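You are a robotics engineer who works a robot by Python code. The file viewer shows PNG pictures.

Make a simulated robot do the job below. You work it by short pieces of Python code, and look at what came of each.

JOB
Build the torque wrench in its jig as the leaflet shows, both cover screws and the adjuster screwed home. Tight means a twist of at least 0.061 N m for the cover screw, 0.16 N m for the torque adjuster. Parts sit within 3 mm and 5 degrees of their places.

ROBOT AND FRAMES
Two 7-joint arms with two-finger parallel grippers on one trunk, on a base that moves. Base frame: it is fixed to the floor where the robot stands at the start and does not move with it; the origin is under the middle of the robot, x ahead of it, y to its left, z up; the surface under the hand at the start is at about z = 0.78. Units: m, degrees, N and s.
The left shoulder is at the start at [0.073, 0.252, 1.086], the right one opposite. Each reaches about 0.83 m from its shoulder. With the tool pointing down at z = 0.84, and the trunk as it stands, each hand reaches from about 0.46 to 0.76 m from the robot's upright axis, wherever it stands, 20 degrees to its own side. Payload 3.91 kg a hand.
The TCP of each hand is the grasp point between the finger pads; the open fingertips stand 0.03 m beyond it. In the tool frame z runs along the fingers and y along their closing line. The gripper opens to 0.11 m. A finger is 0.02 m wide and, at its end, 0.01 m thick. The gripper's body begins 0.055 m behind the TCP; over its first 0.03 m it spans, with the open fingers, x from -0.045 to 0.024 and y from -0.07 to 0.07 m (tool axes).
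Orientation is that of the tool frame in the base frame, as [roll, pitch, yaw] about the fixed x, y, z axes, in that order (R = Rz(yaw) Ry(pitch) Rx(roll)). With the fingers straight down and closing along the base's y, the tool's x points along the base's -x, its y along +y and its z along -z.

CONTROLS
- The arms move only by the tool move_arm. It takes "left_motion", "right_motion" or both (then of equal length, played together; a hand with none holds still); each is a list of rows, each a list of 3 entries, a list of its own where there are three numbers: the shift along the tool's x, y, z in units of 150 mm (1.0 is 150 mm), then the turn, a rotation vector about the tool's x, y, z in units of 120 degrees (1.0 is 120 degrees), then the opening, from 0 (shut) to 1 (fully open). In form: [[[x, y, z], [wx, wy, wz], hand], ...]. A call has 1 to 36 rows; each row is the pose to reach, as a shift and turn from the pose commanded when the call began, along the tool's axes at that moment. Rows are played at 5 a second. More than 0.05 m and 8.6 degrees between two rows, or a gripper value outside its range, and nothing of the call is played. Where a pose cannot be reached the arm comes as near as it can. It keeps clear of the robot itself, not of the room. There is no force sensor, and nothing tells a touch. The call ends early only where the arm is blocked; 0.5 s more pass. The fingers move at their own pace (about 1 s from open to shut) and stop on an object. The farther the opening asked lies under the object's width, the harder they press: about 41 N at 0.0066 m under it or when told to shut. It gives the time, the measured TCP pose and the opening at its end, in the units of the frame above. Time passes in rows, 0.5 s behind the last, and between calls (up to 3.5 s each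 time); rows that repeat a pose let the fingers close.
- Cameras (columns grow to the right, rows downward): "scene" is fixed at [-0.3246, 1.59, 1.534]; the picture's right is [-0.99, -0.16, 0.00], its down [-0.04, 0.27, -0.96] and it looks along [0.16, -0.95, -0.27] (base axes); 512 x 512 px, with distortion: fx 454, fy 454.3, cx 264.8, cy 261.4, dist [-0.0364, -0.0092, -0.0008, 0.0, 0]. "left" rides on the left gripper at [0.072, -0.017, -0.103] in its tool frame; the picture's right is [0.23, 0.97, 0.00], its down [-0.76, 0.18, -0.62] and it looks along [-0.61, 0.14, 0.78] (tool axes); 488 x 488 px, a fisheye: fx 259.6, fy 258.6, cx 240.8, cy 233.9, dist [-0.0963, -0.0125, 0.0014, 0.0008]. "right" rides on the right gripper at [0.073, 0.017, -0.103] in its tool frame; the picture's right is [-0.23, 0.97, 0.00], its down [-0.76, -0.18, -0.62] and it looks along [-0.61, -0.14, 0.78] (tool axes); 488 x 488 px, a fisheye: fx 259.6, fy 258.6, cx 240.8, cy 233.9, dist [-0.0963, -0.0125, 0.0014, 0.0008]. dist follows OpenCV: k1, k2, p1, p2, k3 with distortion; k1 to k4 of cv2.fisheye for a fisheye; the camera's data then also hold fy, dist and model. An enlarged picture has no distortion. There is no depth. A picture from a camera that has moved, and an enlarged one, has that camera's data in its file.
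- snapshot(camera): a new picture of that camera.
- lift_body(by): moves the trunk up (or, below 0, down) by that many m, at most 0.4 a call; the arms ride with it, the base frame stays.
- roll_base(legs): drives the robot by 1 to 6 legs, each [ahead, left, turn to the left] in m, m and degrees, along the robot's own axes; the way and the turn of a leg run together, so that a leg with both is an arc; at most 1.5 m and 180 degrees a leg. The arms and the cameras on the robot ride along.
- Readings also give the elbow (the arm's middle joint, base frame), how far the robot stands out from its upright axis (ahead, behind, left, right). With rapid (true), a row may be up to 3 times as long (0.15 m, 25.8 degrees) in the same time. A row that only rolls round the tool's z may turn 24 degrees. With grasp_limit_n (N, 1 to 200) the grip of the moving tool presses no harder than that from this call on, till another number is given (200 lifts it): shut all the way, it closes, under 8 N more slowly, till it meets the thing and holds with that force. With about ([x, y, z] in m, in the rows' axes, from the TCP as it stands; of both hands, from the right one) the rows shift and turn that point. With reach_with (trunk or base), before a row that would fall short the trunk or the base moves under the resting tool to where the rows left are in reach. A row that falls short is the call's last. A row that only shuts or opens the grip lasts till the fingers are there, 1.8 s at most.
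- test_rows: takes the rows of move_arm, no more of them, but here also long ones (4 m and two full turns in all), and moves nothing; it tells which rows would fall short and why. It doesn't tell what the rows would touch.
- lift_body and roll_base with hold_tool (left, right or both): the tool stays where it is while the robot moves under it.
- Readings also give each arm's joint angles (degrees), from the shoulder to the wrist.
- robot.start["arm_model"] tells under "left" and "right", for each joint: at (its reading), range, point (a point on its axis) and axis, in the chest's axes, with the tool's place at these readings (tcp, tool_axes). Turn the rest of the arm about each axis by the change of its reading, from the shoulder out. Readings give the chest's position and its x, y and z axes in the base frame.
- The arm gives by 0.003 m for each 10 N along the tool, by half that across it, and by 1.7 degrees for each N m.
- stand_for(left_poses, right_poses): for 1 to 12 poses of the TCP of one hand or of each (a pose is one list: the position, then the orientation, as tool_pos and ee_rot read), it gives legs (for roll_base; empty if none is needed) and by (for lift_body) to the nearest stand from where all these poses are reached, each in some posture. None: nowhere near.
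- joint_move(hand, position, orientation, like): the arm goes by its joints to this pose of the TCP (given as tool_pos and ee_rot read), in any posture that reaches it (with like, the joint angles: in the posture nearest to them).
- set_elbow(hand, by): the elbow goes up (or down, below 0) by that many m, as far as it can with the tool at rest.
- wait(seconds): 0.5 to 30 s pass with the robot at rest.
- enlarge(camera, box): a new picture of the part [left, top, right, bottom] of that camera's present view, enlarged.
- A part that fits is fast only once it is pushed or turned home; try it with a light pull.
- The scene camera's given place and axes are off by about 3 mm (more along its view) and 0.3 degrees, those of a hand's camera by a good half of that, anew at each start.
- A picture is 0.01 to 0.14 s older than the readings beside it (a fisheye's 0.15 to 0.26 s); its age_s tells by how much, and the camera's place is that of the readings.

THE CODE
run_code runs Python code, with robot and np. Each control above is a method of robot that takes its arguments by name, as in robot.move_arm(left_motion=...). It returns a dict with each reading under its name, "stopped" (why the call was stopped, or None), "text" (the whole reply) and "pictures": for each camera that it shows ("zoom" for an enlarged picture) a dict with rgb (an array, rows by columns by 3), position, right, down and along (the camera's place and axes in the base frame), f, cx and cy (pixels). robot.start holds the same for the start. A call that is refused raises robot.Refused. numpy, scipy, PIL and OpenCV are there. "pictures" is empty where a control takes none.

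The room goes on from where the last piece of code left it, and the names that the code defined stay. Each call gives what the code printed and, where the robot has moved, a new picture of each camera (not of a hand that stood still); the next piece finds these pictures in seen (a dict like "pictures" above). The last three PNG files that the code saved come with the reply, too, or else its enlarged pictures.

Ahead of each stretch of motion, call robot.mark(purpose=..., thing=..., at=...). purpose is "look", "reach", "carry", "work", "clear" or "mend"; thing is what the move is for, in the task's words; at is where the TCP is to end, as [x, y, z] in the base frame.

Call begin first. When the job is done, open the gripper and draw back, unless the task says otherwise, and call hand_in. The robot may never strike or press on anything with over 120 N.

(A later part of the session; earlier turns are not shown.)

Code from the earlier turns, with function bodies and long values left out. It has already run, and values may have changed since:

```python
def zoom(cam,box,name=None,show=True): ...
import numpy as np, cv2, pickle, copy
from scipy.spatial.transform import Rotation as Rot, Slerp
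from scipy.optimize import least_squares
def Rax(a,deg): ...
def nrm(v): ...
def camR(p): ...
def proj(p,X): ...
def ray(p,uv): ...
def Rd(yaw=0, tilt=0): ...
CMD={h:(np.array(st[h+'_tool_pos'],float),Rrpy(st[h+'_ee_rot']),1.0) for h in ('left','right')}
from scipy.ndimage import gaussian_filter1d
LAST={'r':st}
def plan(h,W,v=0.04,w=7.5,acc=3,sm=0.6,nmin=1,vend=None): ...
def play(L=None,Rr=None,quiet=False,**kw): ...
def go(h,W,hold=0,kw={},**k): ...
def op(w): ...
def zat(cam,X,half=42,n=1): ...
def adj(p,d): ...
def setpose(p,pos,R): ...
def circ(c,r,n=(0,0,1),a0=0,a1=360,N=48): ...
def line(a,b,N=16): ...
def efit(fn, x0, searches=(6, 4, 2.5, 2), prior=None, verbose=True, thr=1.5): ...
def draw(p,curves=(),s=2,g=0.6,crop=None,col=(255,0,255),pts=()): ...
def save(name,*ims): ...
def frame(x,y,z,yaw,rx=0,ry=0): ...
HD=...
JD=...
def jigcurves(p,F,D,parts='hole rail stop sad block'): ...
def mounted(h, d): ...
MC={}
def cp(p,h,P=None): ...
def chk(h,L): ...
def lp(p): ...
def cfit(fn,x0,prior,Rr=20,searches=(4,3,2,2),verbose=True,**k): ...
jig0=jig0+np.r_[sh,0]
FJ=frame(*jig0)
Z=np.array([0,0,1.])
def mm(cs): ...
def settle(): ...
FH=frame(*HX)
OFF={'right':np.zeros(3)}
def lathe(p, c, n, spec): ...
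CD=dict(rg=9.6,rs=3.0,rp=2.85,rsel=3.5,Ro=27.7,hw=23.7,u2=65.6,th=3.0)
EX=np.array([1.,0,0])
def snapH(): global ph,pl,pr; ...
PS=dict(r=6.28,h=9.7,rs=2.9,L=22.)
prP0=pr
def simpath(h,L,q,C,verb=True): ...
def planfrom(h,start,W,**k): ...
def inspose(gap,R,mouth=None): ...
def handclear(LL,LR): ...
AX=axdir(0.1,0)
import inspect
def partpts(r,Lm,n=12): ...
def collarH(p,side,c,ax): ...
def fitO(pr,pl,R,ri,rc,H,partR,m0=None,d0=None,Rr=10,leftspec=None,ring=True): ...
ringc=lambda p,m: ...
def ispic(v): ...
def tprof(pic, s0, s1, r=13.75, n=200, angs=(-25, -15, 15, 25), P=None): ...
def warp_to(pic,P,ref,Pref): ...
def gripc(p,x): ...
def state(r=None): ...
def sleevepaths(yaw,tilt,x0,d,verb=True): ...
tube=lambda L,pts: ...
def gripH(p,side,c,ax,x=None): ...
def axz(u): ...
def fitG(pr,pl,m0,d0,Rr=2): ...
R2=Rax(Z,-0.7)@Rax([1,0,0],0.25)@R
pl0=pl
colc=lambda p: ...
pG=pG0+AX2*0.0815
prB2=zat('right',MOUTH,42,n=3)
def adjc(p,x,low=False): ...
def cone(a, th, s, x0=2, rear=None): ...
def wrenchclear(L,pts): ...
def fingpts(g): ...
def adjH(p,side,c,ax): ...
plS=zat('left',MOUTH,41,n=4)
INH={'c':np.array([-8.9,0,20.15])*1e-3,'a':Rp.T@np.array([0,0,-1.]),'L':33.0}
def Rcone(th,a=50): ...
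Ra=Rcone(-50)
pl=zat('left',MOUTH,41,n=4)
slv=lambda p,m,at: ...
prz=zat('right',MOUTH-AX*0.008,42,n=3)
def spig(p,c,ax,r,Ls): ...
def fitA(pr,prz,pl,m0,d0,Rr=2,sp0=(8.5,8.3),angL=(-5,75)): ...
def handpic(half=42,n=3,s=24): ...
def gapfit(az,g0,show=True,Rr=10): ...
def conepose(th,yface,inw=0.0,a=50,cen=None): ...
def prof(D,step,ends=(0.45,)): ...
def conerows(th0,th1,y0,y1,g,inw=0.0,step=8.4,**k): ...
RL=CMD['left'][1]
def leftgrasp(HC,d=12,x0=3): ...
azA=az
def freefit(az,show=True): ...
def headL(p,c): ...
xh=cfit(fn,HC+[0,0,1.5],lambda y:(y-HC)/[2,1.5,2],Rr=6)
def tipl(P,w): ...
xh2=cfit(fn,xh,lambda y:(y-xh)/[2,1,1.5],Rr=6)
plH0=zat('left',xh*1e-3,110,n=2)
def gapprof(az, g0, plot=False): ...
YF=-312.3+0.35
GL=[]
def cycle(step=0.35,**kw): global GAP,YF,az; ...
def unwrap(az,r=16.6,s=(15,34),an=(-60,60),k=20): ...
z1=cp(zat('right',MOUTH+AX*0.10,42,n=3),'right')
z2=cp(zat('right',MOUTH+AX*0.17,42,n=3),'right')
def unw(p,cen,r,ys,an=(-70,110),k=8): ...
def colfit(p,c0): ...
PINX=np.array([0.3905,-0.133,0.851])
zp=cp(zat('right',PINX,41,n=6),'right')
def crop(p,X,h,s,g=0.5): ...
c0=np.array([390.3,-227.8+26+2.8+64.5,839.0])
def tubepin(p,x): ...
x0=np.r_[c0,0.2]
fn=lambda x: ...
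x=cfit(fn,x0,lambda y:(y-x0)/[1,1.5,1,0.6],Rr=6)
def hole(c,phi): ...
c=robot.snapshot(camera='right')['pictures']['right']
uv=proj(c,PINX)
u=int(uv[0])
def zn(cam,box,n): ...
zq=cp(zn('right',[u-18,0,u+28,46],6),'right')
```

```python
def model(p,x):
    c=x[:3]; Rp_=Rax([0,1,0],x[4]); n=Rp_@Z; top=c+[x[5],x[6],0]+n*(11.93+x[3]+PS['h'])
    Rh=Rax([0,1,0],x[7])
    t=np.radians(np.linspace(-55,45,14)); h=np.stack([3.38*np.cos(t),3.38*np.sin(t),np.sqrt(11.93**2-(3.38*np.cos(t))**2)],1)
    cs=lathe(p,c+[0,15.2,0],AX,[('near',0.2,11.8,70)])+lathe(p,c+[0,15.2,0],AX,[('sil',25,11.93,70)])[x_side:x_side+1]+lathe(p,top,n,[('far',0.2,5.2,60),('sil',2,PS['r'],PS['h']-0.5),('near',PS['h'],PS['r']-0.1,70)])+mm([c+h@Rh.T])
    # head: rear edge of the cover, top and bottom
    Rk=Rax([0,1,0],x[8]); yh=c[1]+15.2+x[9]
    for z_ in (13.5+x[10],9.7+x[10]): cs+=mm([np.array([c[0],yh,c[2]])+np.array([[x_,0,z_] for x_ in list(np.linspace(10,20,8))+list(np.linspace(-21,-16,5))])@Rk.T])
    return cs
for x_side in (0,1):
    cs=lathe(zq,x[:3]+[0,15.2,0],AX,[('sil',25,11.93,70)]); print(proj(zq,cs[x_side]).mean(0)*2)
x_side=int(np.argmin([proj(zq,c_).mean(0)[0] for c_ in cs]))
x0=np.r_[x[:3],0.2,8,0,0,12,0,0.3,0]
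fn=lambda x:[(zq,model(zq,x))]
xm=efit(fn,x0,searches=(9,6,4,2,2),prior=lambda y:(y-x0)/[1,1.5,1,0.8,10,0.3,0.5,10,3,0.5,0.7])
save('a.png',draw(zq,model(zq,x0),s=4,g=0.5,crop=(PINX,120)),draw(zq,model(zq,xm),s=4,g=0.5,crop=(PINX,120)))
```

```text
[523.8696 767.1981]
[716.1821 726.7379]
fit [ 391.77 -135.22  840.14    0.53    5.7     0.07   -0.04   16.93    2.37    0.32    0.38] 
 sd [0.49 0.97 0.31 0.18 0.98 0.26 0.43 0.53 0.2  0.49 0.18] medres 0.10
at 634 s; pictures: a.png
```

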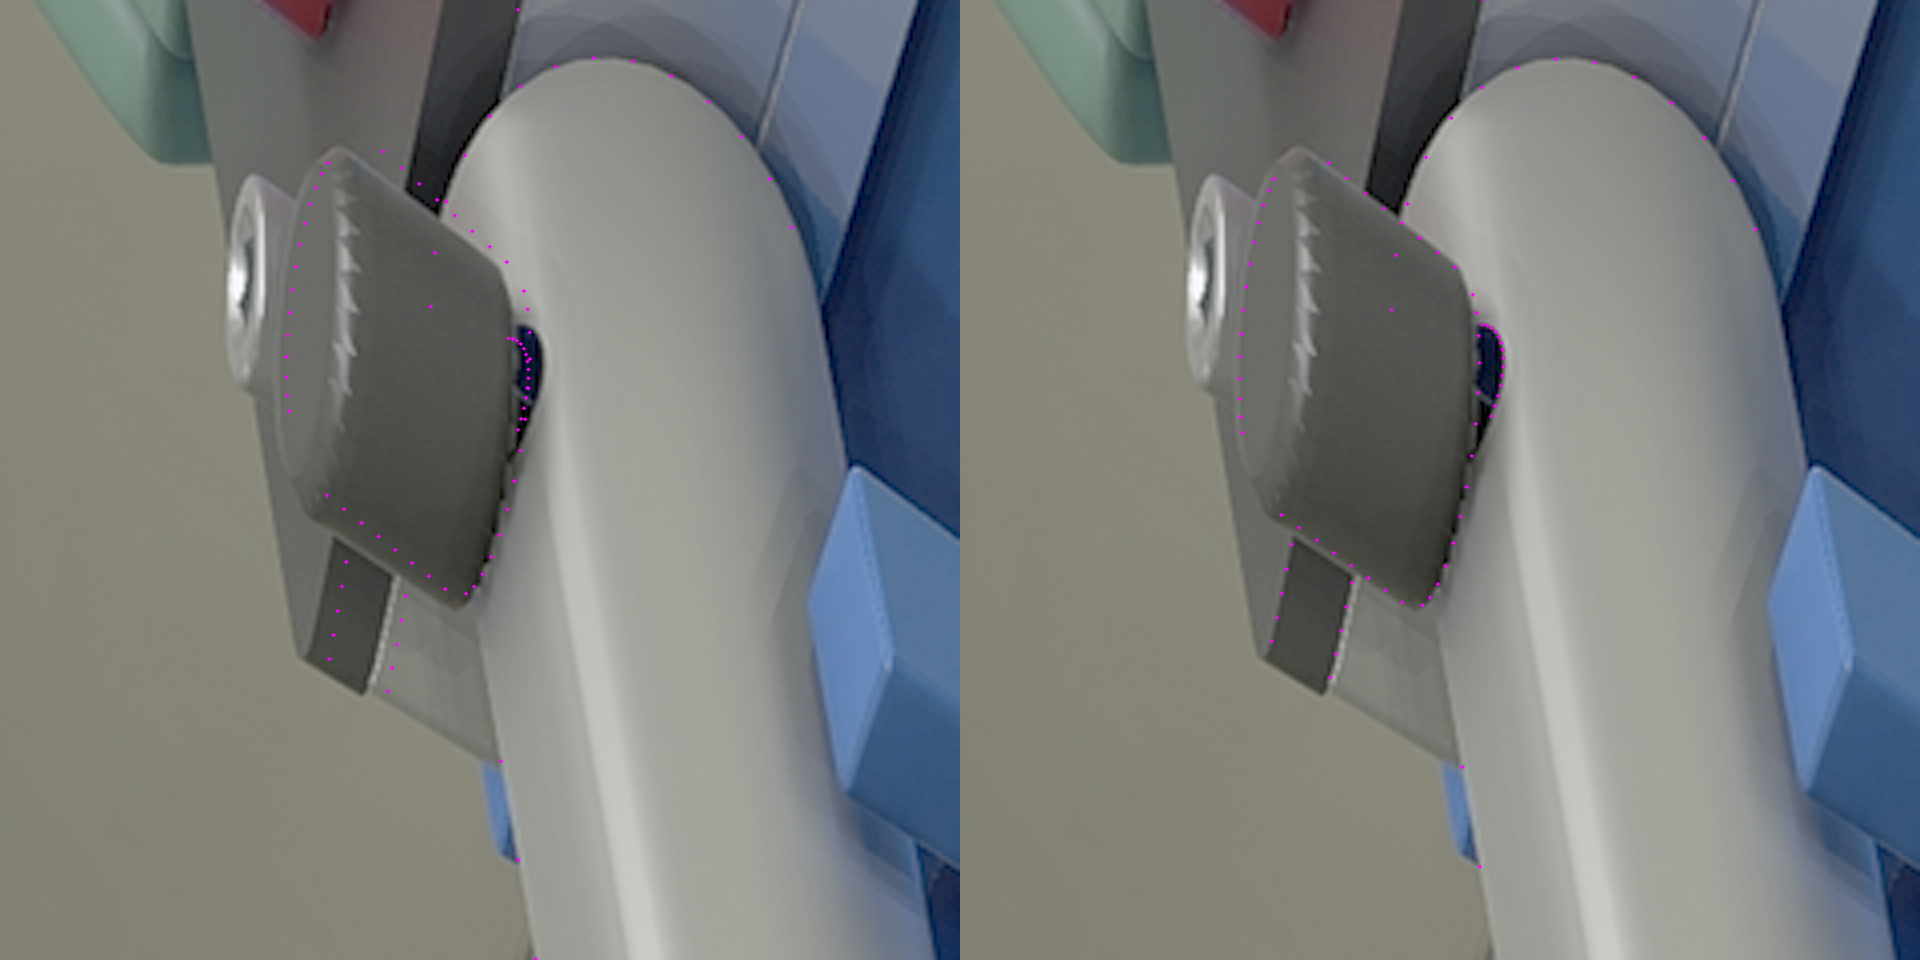

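```python
plH1=zat('left',xh*1e-3,110,n=2)
a0=cp(plH0,'left'); a1=cp(plH1,'left')
def blockc(p,x):
    Rk=Rax([0,1,0],x[3]); o=x[:3]
    return mm([o+np.array([[x_,0,0] for x_ in list(np.linspace(-34,-17,8))+list(np.linspace(17,34,8))])@Rk.T,o+np.array([[-36,0,z_] for z_ in np.linspace(-3,-35,10)])@Rk.T,o+np.array([[36,0,z_] for z_ in np.linspace(-3,-35,10)])@Rk.T])
for p in (a0,a1):
    x0=np.r_[xh2,0,0]
    fn=lambda x:[(p,lathe(p,x[:3],Rax([0,1,0],x[3])@Rax([1,0,0],x[4])@Z,[('near',0.2,27.9,65),('near',3.9,27.9,65)]))]
    xa=cfit(fn,x0,lambda y:(y-x0)/[1,1,1,3,.5],Rr=4,verbose=False)
    x0=np.r_[390.3,-15.6,830.8,0]; fb=lambda x:[(p,blockc(p,x))]
    xb=cfit(fb,x0,lambda y:(y-x0)/[2,2,2,2],Rr=10,verbose=False); print('head',xa.round(2),'block',xb.round(2))
save('a.png',draw(a0,s=2),draw(p,fn(xa)[0][1]+fb(xb)[0][1],s=2))
# sleeve rib phase
def ribphase(az,sg):
    P=az['_P']; c0=(P[0]+P[1]@INH['c'])*1000; return unw(az,c0[[0,2]],17.4,(c0[1]+sg-3,c0[1]+sg+3),an=(0,120),k=20)
save('z1.png',np.vstack([ribphase(q_,s_) for q_,s_ in ((azA,29.3),(GL[0][0],27.7),(GL[1][0],27.6),(GL[2][0],26.4),(GL[3][0],26.2))]+[unw(cp(prB2,'right',(pG,R2)),[391.2,839.1],17.4,(-310.5,-304.5),an=(-60,60),k=20),unw(cp(prz,'right',(inspose(9,Ra),Ra)),[391.2,839.3],17.4,(-310.5,-304.5),an=(-90,30),k=20)]))
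```

```text
head [390.58 -50.71 853.82  -0.8   -0.21] block [387.73 -14.97 829.77  -0.31]
head [390.44 -50.86 853.95  -0.56  -0.29] block [387.9  -14.5  829.94  -0.32]
at 634 s; pictures: a.png, z1.png
```

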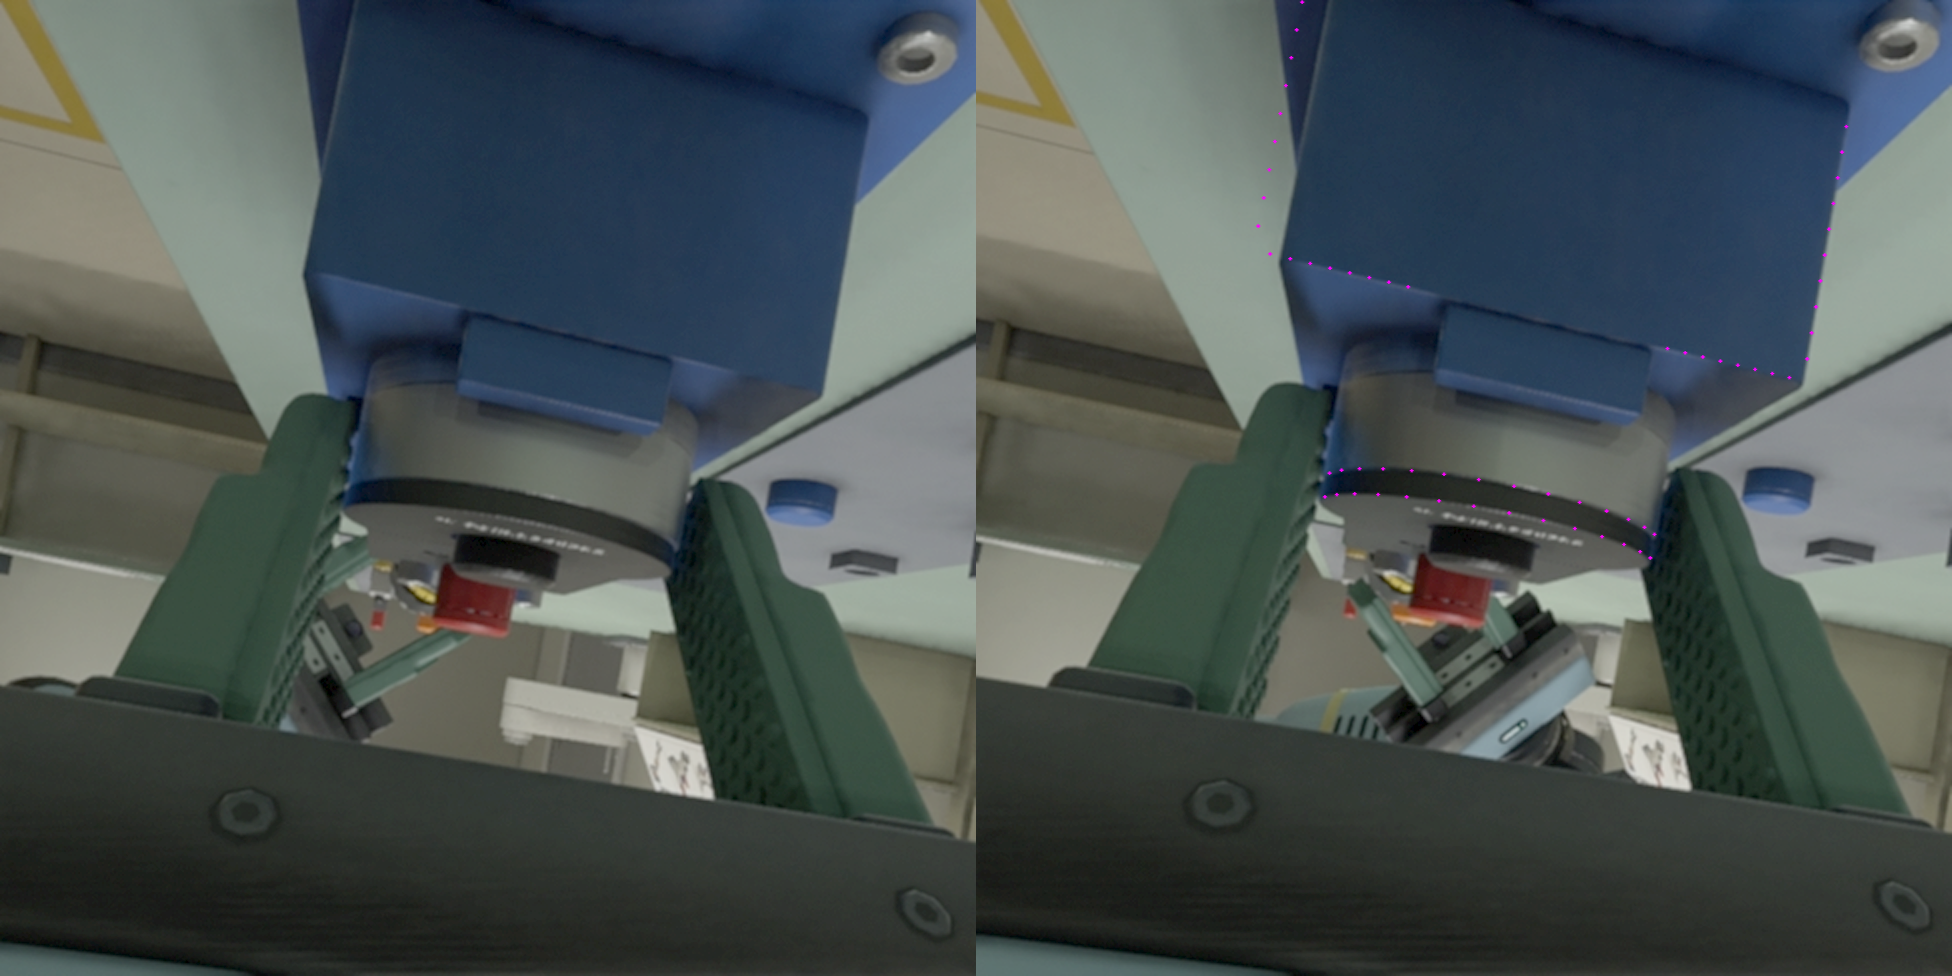

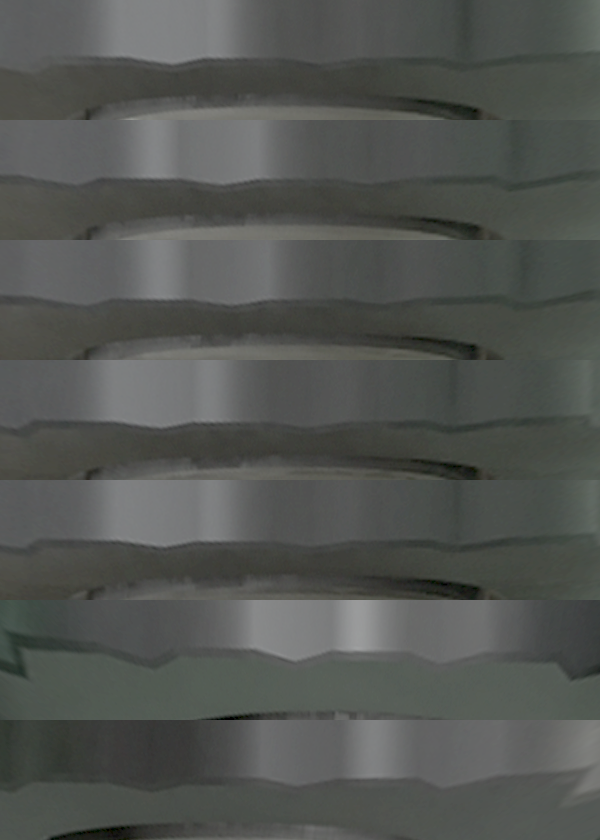

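```python
print(jig0, FJ([0,0,0]),FJ([100,0,0]))
FJ2=lambda X: FJ(X)-OFF['right']
cs=jigcurves(zq,FJ2,JD,'sad rail')
FH2=lambda X: FH(X)-OFF['right']
def headrear(F):
    u=CD['u2']; L_=lambda a,b,n=10: F(line(a,b,n))
    return [L_([u,-20,3.8],[u,20,3.8],20),L_([u,-20,0],[u,20,0],20),L_([30,24,3.8],[62,24,3.8]),L_([30,-24,3.8],[62,-24,3.8]),L_([65.5,8,-19.2],[65.5,20,-19.2])]+[F(circ([HD['us'],s*HD['vs'],9.3],3.8)) for s in (1,-1)]+[F(circ([HD['upin'],0,-9.65+11.93+9.7],5.3)),F(circ([HD['upin'],0,-9.65+11.93],6.28))]
save('a.png',draw(zq,cs+headrear(FH2),s=2,g=0.5),draw(z2,cs+headrear(FH2),s=2,g=0.5))
```

```text
[390.579  -50.4188 826.0172 -89.6166] [ 0.3906 -0.0504  0.826 ] [ 0.3912 -0.1504  0.826 ]
at 634 s; pictures: a.png
```

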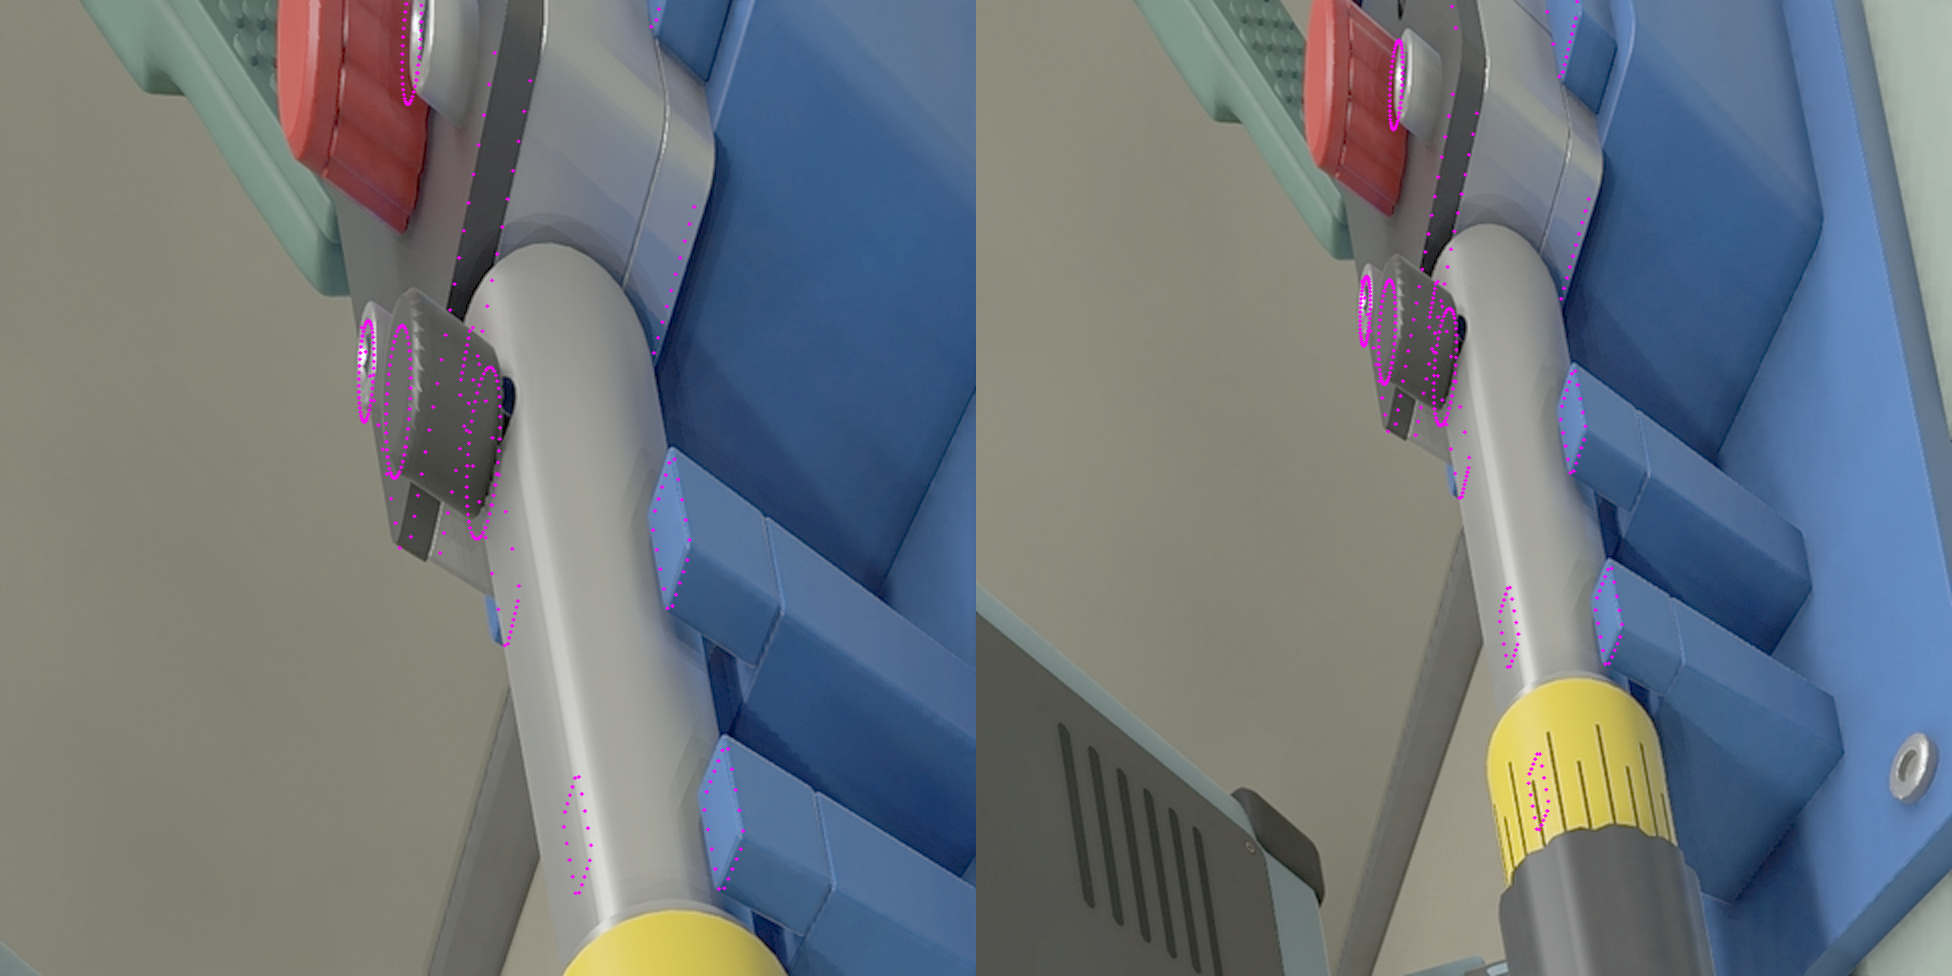

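```python
zh=cp(zn('right',[u-8,2,u+12,22],8),'right')
def hole2(c,phi,r=11.93):
    t=np.linspace(0,2*np.pi,40,endpoint=False); h=np.stack([3.38*np.cos(t),3.38*np.sin(t),np.sqrt(r**2-(3.38*np.cos(t))**2)],1); return mm([c+h@Rax([0,1,0],phi).T])
save('a.png',draw(zh,s=2,g=0.35),draw(zh,hole2(xm[:3],2.4)+hole2(xm[:3],17),s=2,g=0.5))
ims=[]
for p in (pl0,plS,pl):
    q=adj(lp(p),[2.3,1.2,0,0,0,0]); ims.append(unw(q,[391.2,839.2],15.46,(-240,-190),an=(-90,60),k=3))
save('z1.png',np.vstack(ims))
```

```text
at 634 s; pictures: a.png, z1.png
```

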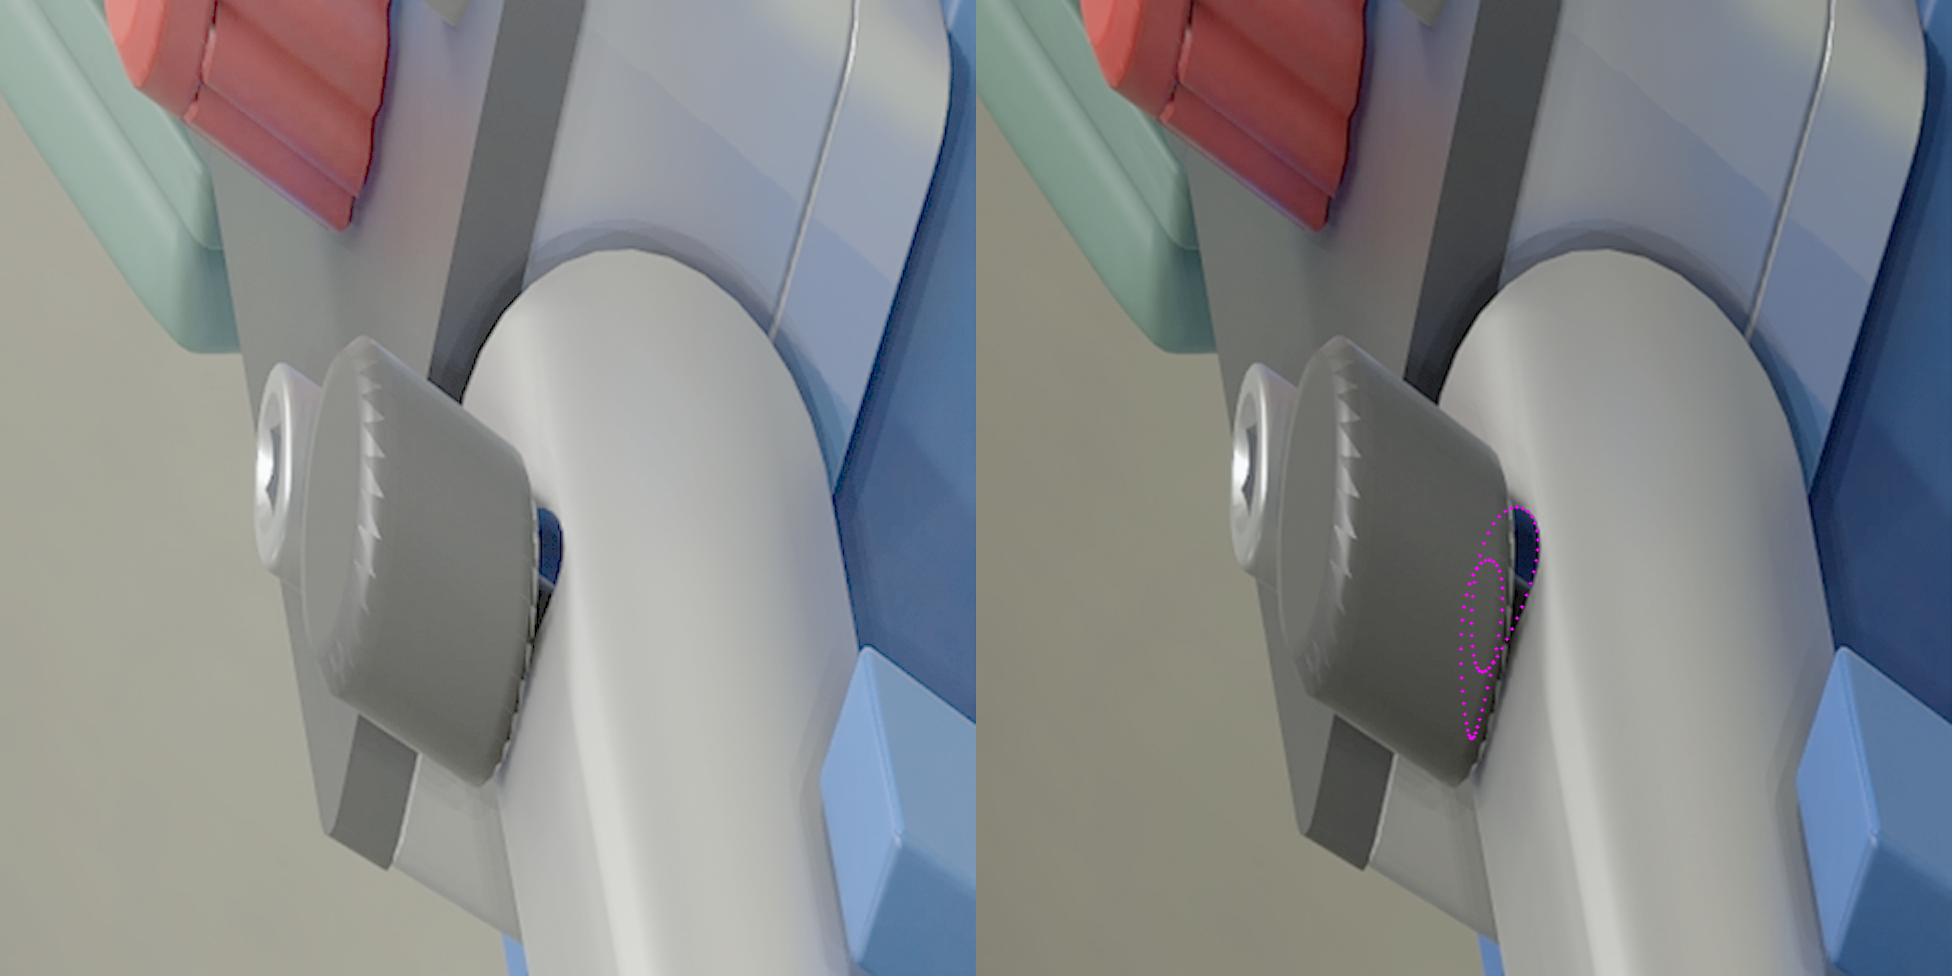

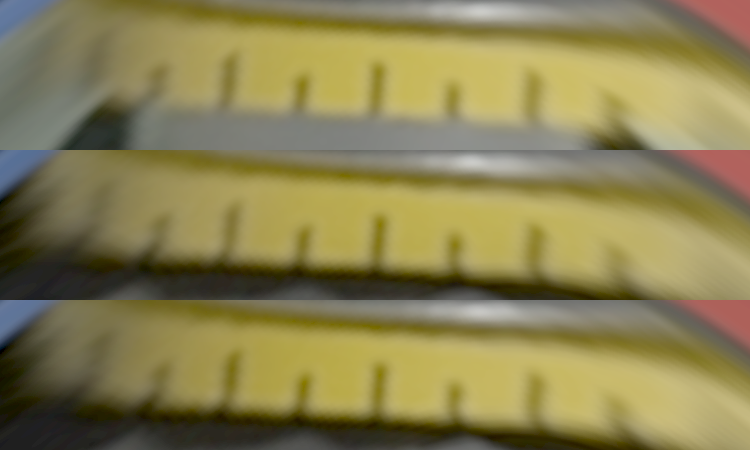

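```python
def lineang(p,a,b,hw=3):
    G=cv2.GaussianBlur(p['rgb'].astype(np.float32)**0.5,(0,0),0.8); a=np.array(a,float)/2; b=np.array(b,float)/2; t=nrm(b-a); n=np.array([-t[1],t[0]]); pts=[]
    for u_ in np.linspace(0,1,30):
        s=np.arange(-hw,hw,0.1); X=(a+(b-a)*u_+np.outer(s,n)).astype(np.float32); v=cv2.remap(G,X[None,:,0],X[None,:,1],cv2.INTER_CUBIC)[0]
        g_=np.linalg.norm(np.gradient(gaussian_filter1d(v,3,axis=0),axis=0),axis=1); w=np.maximum(g_-0.6*g_.max(),0); pts.append(a+(b-a)*u_+n*(s@w/w.sum()))
    pts=np.array(pts); m=pts.mean(0); d=np.linalg.svd(pts-m)[2][0]; res=np.std((pts-m)@[-d[1],d[0]])
    N=nrm(np.cross(ray(p,m-d*20),ray(p,m+d*20))); return N,res
def rollof(N,ref):  # roll about y that brings the direction ref into the plane
    f=lambda a: N@(Rax([0,1,0],a[0])@ref); return least_squares(f,[0.]).x[0]
for nm,a_,b_,ref in [('pin top side',(385,353),(505,438),Z),('pin low side',(350,703),(465,778),Z),('knob side',(200,128),(335,225),Z),('cover corner',(337,840),(383,866),Z),('head corner',(400,868),(510,935),Z),('saddle',(880,654),(970,720),Z),('cover rear low',(580,10),(528,250),EX),('cover rear top',(500,30),(440,330),EX),('head seam',(850,60),(780,310),EX)]:
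    N,res=lineang(zh,a_,b_); print(nm,round(rollof(N,ref),2),'res %.2f'%res)
```

```text
pin top side 2.82 res 0.69
pin low side 2.45 res 0.59
knob side 2.23 res 0.08
cover corner 2.3 res 0.05
head corner 2.22 res 0.08
saddle 2.41 res 0.05
cover rear low 2.38 res 0.11
cover rear top 2.21 res 0.04
head seam 2.12 res 0.15
at 634 s; pictures: none, as the robot has not moved
```

```python
zr=zn('right',[u-8,2,u+12,22],2)
print(np.degrees(Rot.from_matrix(camR(zr)@camR(zh).T).as_rotvec()).round(2),((zr['position']-zh['position'])*1000).round(1),zr['f'],zr['cx'],zr['cy'],zr.get('fy'))
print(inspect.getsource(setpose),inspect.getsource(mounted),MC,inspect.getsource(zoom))
for nm,a_,b_,ref in [('knob side',(200,128),(335,225),Z),('saddle',(880,654),(970,720),Z),('cover rear top',(500,30),(440,330),EX)]:
    N,res=lineang(zr,a_,b_); print(nm,round(rollof(N,ref),2),'res %.2f'%res)
print(CMD['right'][1].round(3),Rcone(50).round(3))
```

```text
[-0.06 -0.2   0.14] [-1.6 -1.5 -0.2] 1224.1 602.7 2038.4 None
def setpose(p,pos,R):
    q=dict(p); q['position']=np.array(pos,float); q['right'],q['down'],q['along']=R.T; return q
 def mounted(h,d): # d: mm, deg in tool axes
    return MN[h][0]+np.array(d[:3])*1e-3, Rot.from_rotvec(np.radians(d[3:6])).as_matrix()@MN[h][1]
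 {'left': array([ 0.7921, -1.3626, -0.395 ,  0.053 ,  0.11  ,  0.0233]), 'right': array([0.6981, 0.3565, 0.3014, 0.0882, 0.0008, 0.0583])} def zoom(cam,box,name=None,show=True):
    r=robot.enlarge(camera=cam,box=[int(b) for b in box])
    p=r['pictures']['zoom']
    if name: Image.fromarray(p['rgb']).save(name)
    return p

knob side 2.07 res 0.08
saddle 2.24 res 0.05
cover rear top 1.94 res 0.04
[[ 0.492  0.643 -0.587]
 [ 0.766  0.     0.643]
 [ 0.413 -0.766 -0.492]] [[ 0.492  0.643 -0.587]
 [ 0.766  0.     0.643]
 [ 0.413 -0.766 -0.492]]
at 634 s; pictures: 2532_zoom.png, 2533_zoom.png
```

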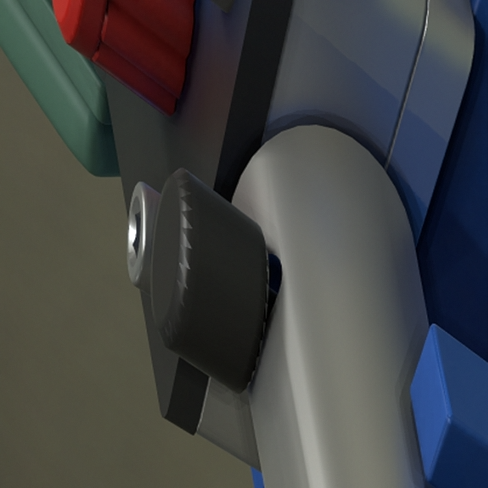

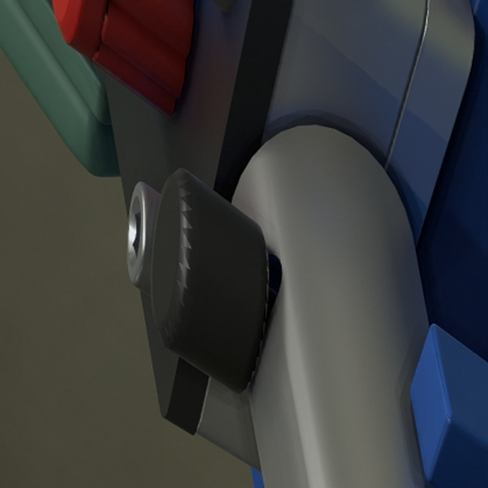

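```python
C,qR,qL=state()
TX=np.array([390.4,-136.0,840.3])   # tube axis behind the head, in the left hand's frame
def ltube(roll,t,depth=5.5,X=None,up=0):
    R=Rax([0,1,0],roll)@Rd(-90,t); X=TX if X is None else X
    return X*1e-3+(Rax([0,1,0],roll)@Z)*(up-depth)*1e-3-R[:,2]*0.03,R
for t in (0,8,15):
    for r0 in (14.5,7,0):
        L=plan('left',[(CMD['left'][0]+[0,0.005,0.045],RL,0.6),(*ltube(r0,t,up=45),0.3),(*ltube(r0,t),0.3),(*ltube(r0-14.5,t),0.3)])
        print(t,r0,chk('left',L)[:150]); simpath('left',L,qL,C)
```

```text
0 14.5 every row is in reach
  q [122.  -8. -97.  90.  91. -83.   7.] minmargin 15 maxerr 0.0000 elbow [0.399 0.17  1.091] wrist [ 0.39  -0.136  1.055] sum|dq| [36. 43. 28. 57. 42. 40. 26.]
0 7 every row is in reach
  q [123.  -8. -98.  94.  84. -83.  13.] minmargin 15 maxerr 0.0000 elbow [0.399 0.167 1.097] wrist [ 0.362 -0.136  1.053] sum|dq| [36. 43. 29. 49. 37. 37. 28.]
0 0 every row is in reach
  q [123.  -9. -99.  98.  78. -84.  19.] minmargin 14 maxerr 0.0000 elbow [0.397 0.162 1.101] wrist [ 0.337 -0.136  1.048] sum|dq| [38. 44. 30. 43. 32. 36. 31.]
8 14.5 every row is in reach
  q [118.  -2. -94.  96.  86. -78.   8.] minmargin 20 maxerr 0.0000 elbow [0.405 0.202 1.075] wrist [ 0.39  -0.105  1.053] sum|dq| [32. 37. 26. 50. 39. 37. 23.]
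8 7 every row is in reach
  q [119.  -3. -96. 101.  79. -79.  14.] minmargin 19 maxerr 0.0000 elbow [0.405 0.199 1.08 ] wrist [ 0.363 -0.105  1.051] sum|dq| [32. 38. 27. 43. 33. 34. 26.]
8 0 every row is in reach
  q [120.  -4. -97. 104.  71. -80.  20.] minmargin 19 maxerr 0.0000 elbow [0.404 0.194 1.084] wrist [ 0.337 -0.105  1.046] sum|dq| [33. 39. 28. 36. 28. 33. 30.]
15 14.5 every row is in reach
  q [115.   3. -91. 101.  82. -75.   9.] minmargin 20 maxerr 0.0000 elbow [0.406 0.229 1.053] wrist [ 0.39  -0.079  1.047] sum|dq| [28. 33. 23. 44. 36. 33. 20.]
15 7 every row is in reach
  q [115.   2. -93. 105.  73. -76.  14.] minmargin 19 maxerr 0.0000 elbow [0.406 0.226 1.058] wrist [ 0.363 -0.079  1.046] sum|dq| [28. 33. 24. 37. 29. 30. 24.]
15 0 every row is in reach
  q [116.   1. -95. 109.  66. -77.  19.] minmargin 19 maxerr 0.0000 elbow [0.406 0.222 1.061] wrist [ 0.338 -0.079  1.041] sum|dq| [29. 34. 26. 31. 24. 30. 29.]
at 634 s; pictures: scene
```

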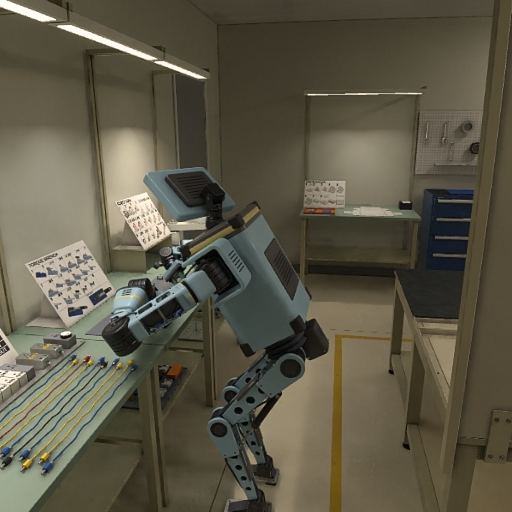

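```python
TX=np.array([390.4,-134.5,840.3]); TL=8; R0L=7
pL,RL0,gL=CMD['left']; hv=ltube(R0L,TL,up=40); RmL=Slerp([0,1],Rot.from_matrix([RL0,hv[1]]))
LL=planfrom('left',(pL,RL0,op(0.066)),[(pL+[0,0,0.03],RL0,op(0.066),0.02),(np.array([0.394,-0.08,0.912]),RmL(0.6).as_matrix(),op(0.05)),(hv[0],hv[1],op(0.037),0.02)])
Lret=conerows(50,-50,YF,YF,op(0.042))
print(len(LL),'hands',handclear(LL+[(*ltube(R0L,TL),0.3)],Lret).min(),'lowest tip',np.array([(p+fingpts(g)@R.T)[:,2].min() for p,R,g in LL]).round(3),np.array([l_[0][1] for l_ in LL]).round(3))
print('YF',YF)
robot.mark(purpose='mend',thing='tube (rolled on the head while the adjuster was turned)',at=[float(v) for v in ltube(R0L,TL)[0]])
play([(pL,RL0,op(0.066))],[(*CMD['right'][:2],op(0.042))]); 
play(LL,Lret); settle()
l=cp(zat('left',TX*1e-3,70,n=3),'left')
def tubeL(p,x):
    c=x[:3]
    return lathe(p,c,AX,[('sil',8,11.93,60),('sil',-14,11.93,-2)])+lathe(p,c+[0,0,11.93+PS['h']+0.2],Z,[('full',1.3,PS['r'],32)])
save('a.png',draw(l,tubeL(l,TX+[0,2,0])+tipl(CMD['left'][:2],LAST['r']['left_gripper_width']),s=2),draw(zat('right',PINX,41,n=2),s=2))
```

```text
11 hands 160.0 lowest tip [0.839 0.848 0.861 0.868 0.872 0.875 0.876 0.874 0.871 0.87  0.87 ] [-0.029 -0.03  -0.032 -0.042 -0.056 -0.07  -0.085 -0.103 -0.118 -0.127 -0.13 ]
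YF -310.81000000000006
left t=634.5 [ 0.3897 -0.0287  0.8629] [-179.3, 49.9, 90.7] err mm [-0.7  0.6 -0.3] deg [0.1  0.45 0.26] w 0.0661 q [ 86  35 -72 123  73 -52 -10]
right t=634.5 [ 0.4047 -0.3407  0.8516] [-122.8, -24.4, 57.5] err mm [-1.2 -0.2 -0.7] deg [-0.04 -0.05  0.2 ] w 0.0411 q [  84   62  -63   86  131 -105  134]
left t=637.8 [ 0.3989 -0.1283  0.9036] [-172.7, 7.8, 91.5] err mm [ 0.7  2.  -0.4] deg [0.13 0.23 0.49] w 0.0367 q [112  -2 -81  90  89 -91   3]
right t=637.8 [ 0.3737 -0.3406  0.8534] [122.6, -24.3, 122.5] err mm [0.2 0.3 1.1] deg [-0.02 -0.16 -0.29] w 0.0411 q [ 93 103 -98 133 155 -11  26]
at 638 s; pictures: scene, right, left, a.png
```

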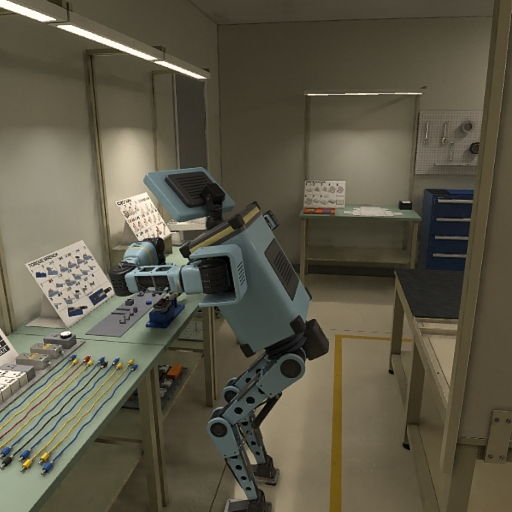

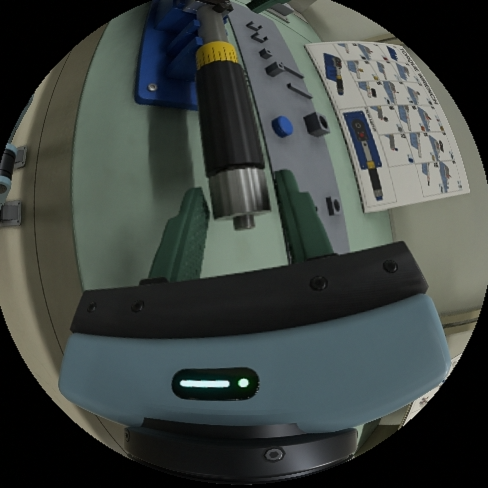

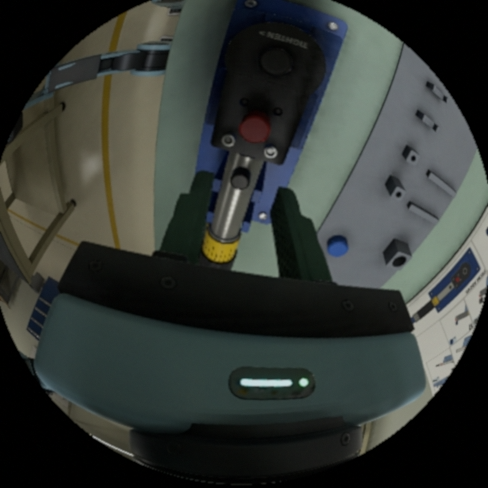

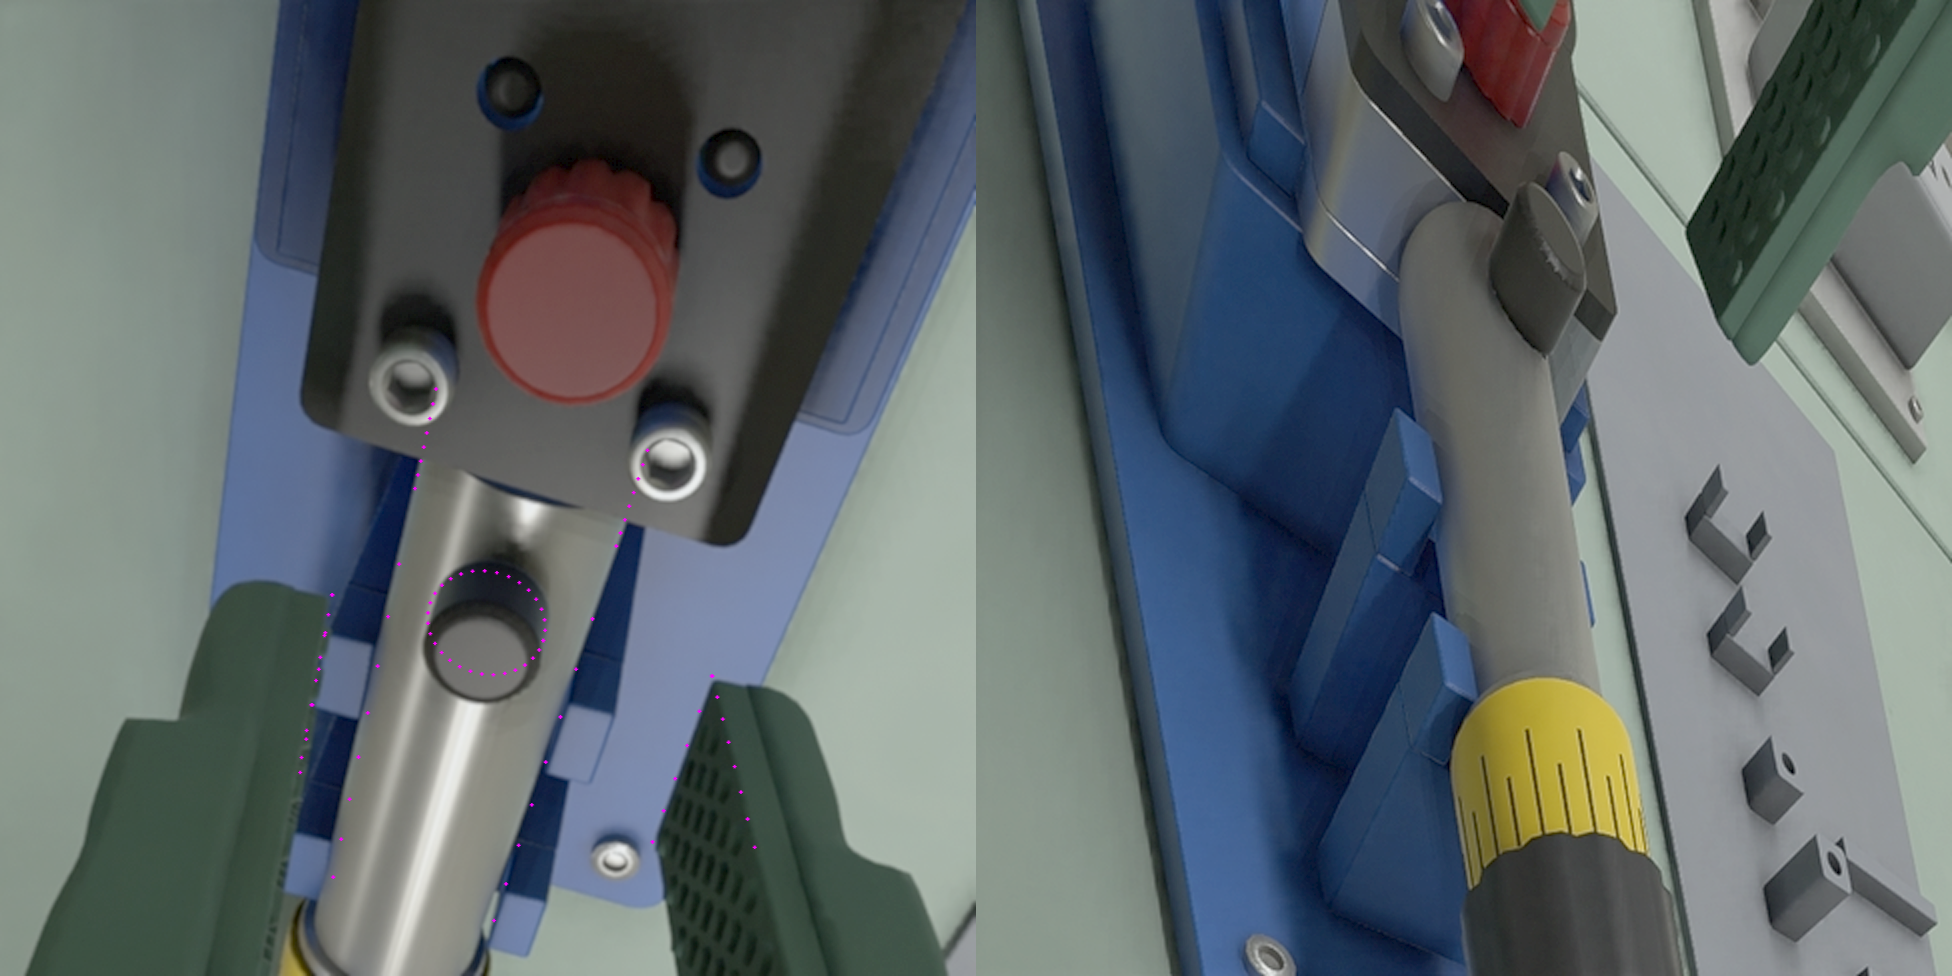

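```python
def rearL(p,x):
    F=frame(x[0],x[1],x[2],-90+x[3])   # origin: cover top over the gear's centre
    u=CD['u2']; cs=[F(line([u,-20,0],[u,20,0],16)),F(line([35,24,0],[60,24,0],10)),F(line([35,-24,0],[60,-24,0],10))]
    ax_=(F([100,0,0])-F([0,0,0]))*10; c=F([HD['upin'],0,-13.5])*1000
    cs+=lathe(p,c,-ax_,[('sil',-6,11.93,55)])+lathe(p,c+[0,0,11.93+PS['h']+0.2],Z,[('far',1.3,PS['r'],90)])
    cs+=[F(circ([HD['up'],s*HD['vp'],0],CD['rp'],N=16)) for s in (1,-1)]
    return cs
x0=np.r_[390.2,-52.5,853.8,0.0]; fn=lambda x:[(l,rearL(l,x))]
xl=cfit(fn,x0,lambda y:(y-x0)/[2,3,1.5,1],Rr=14)
save('a.png',draw(l,rearL(l,xl),s=2))
```

```text
shifts [array([-2.,  9.])]
fit [390.61 -54.5  853.46  -0.43] 
 sd [0.14 0.12 0.27 0.17] medres 0.13
at 638 s; pictures: a.png
```

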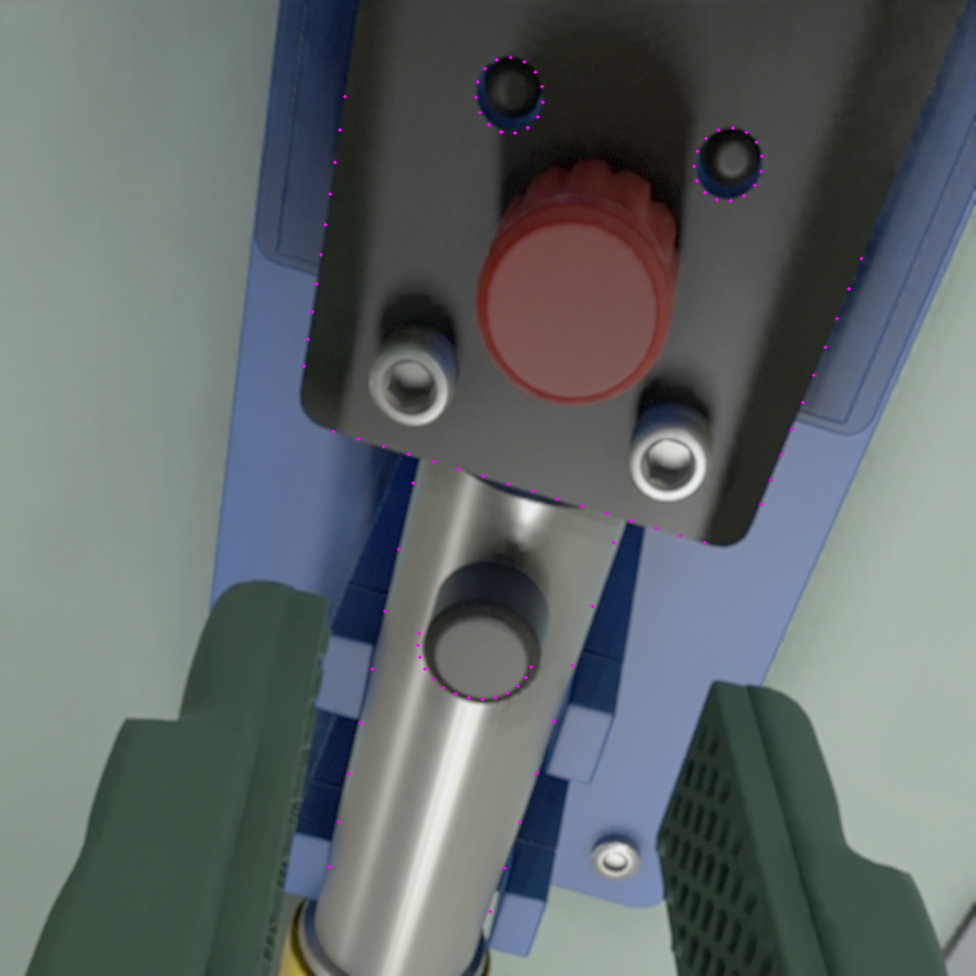

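```python
lz0=cp(zat('left',[0.3904,-0.125,0.853],41,n=4),'left')
TX=np.array([390.4,-138.4,840.0]); pT,RT=ltube(R0L,TL)
go('left',[(ltube(R0L,TL,up=24)[0],RT,op(0.035),0.012),(pT,RT,op(0.033),0.01)],sm=0.3); settle()
l=cp(zat('left',TX*1e-3+[0,0.01,0.01],70,n=3),'left')
def rearL2(p,x):
    cs=rearL(p,x); return cs[:3]+cs[5:]
fn=lambda x:[(l,rearL2(l,x))]
xl2=cfit(fn,xl,lambda y:(y-xl)/[2,2,1.5,.5],Rr=14)
zr=cp(zat('right',PINX,41,n=2),'right')
save('a.png',draw(l,rearL(l,xl2),s=2),draw(zr,s=2)); save('z1.png',draw(lz0,s=2,g=0.5))
```

```text
left t=640.0 [ 0.3931 -0.134   0.8648] [-172.8, 7.8, 91.4] err mm [-0.3  0.2  0.8] deg [0.14 0.13 0.4 ] w 0.0336 q [109  -3 -84  90  85 -88   3]
shifts [array([-1., -7.])]
fit [390.28 -53.92 852.84  -0.53] 
 sd [0.15 0.13 0.21 0.17] medres 0.08
at 641 s; pictures: scene, left, a.png, z1.png
```

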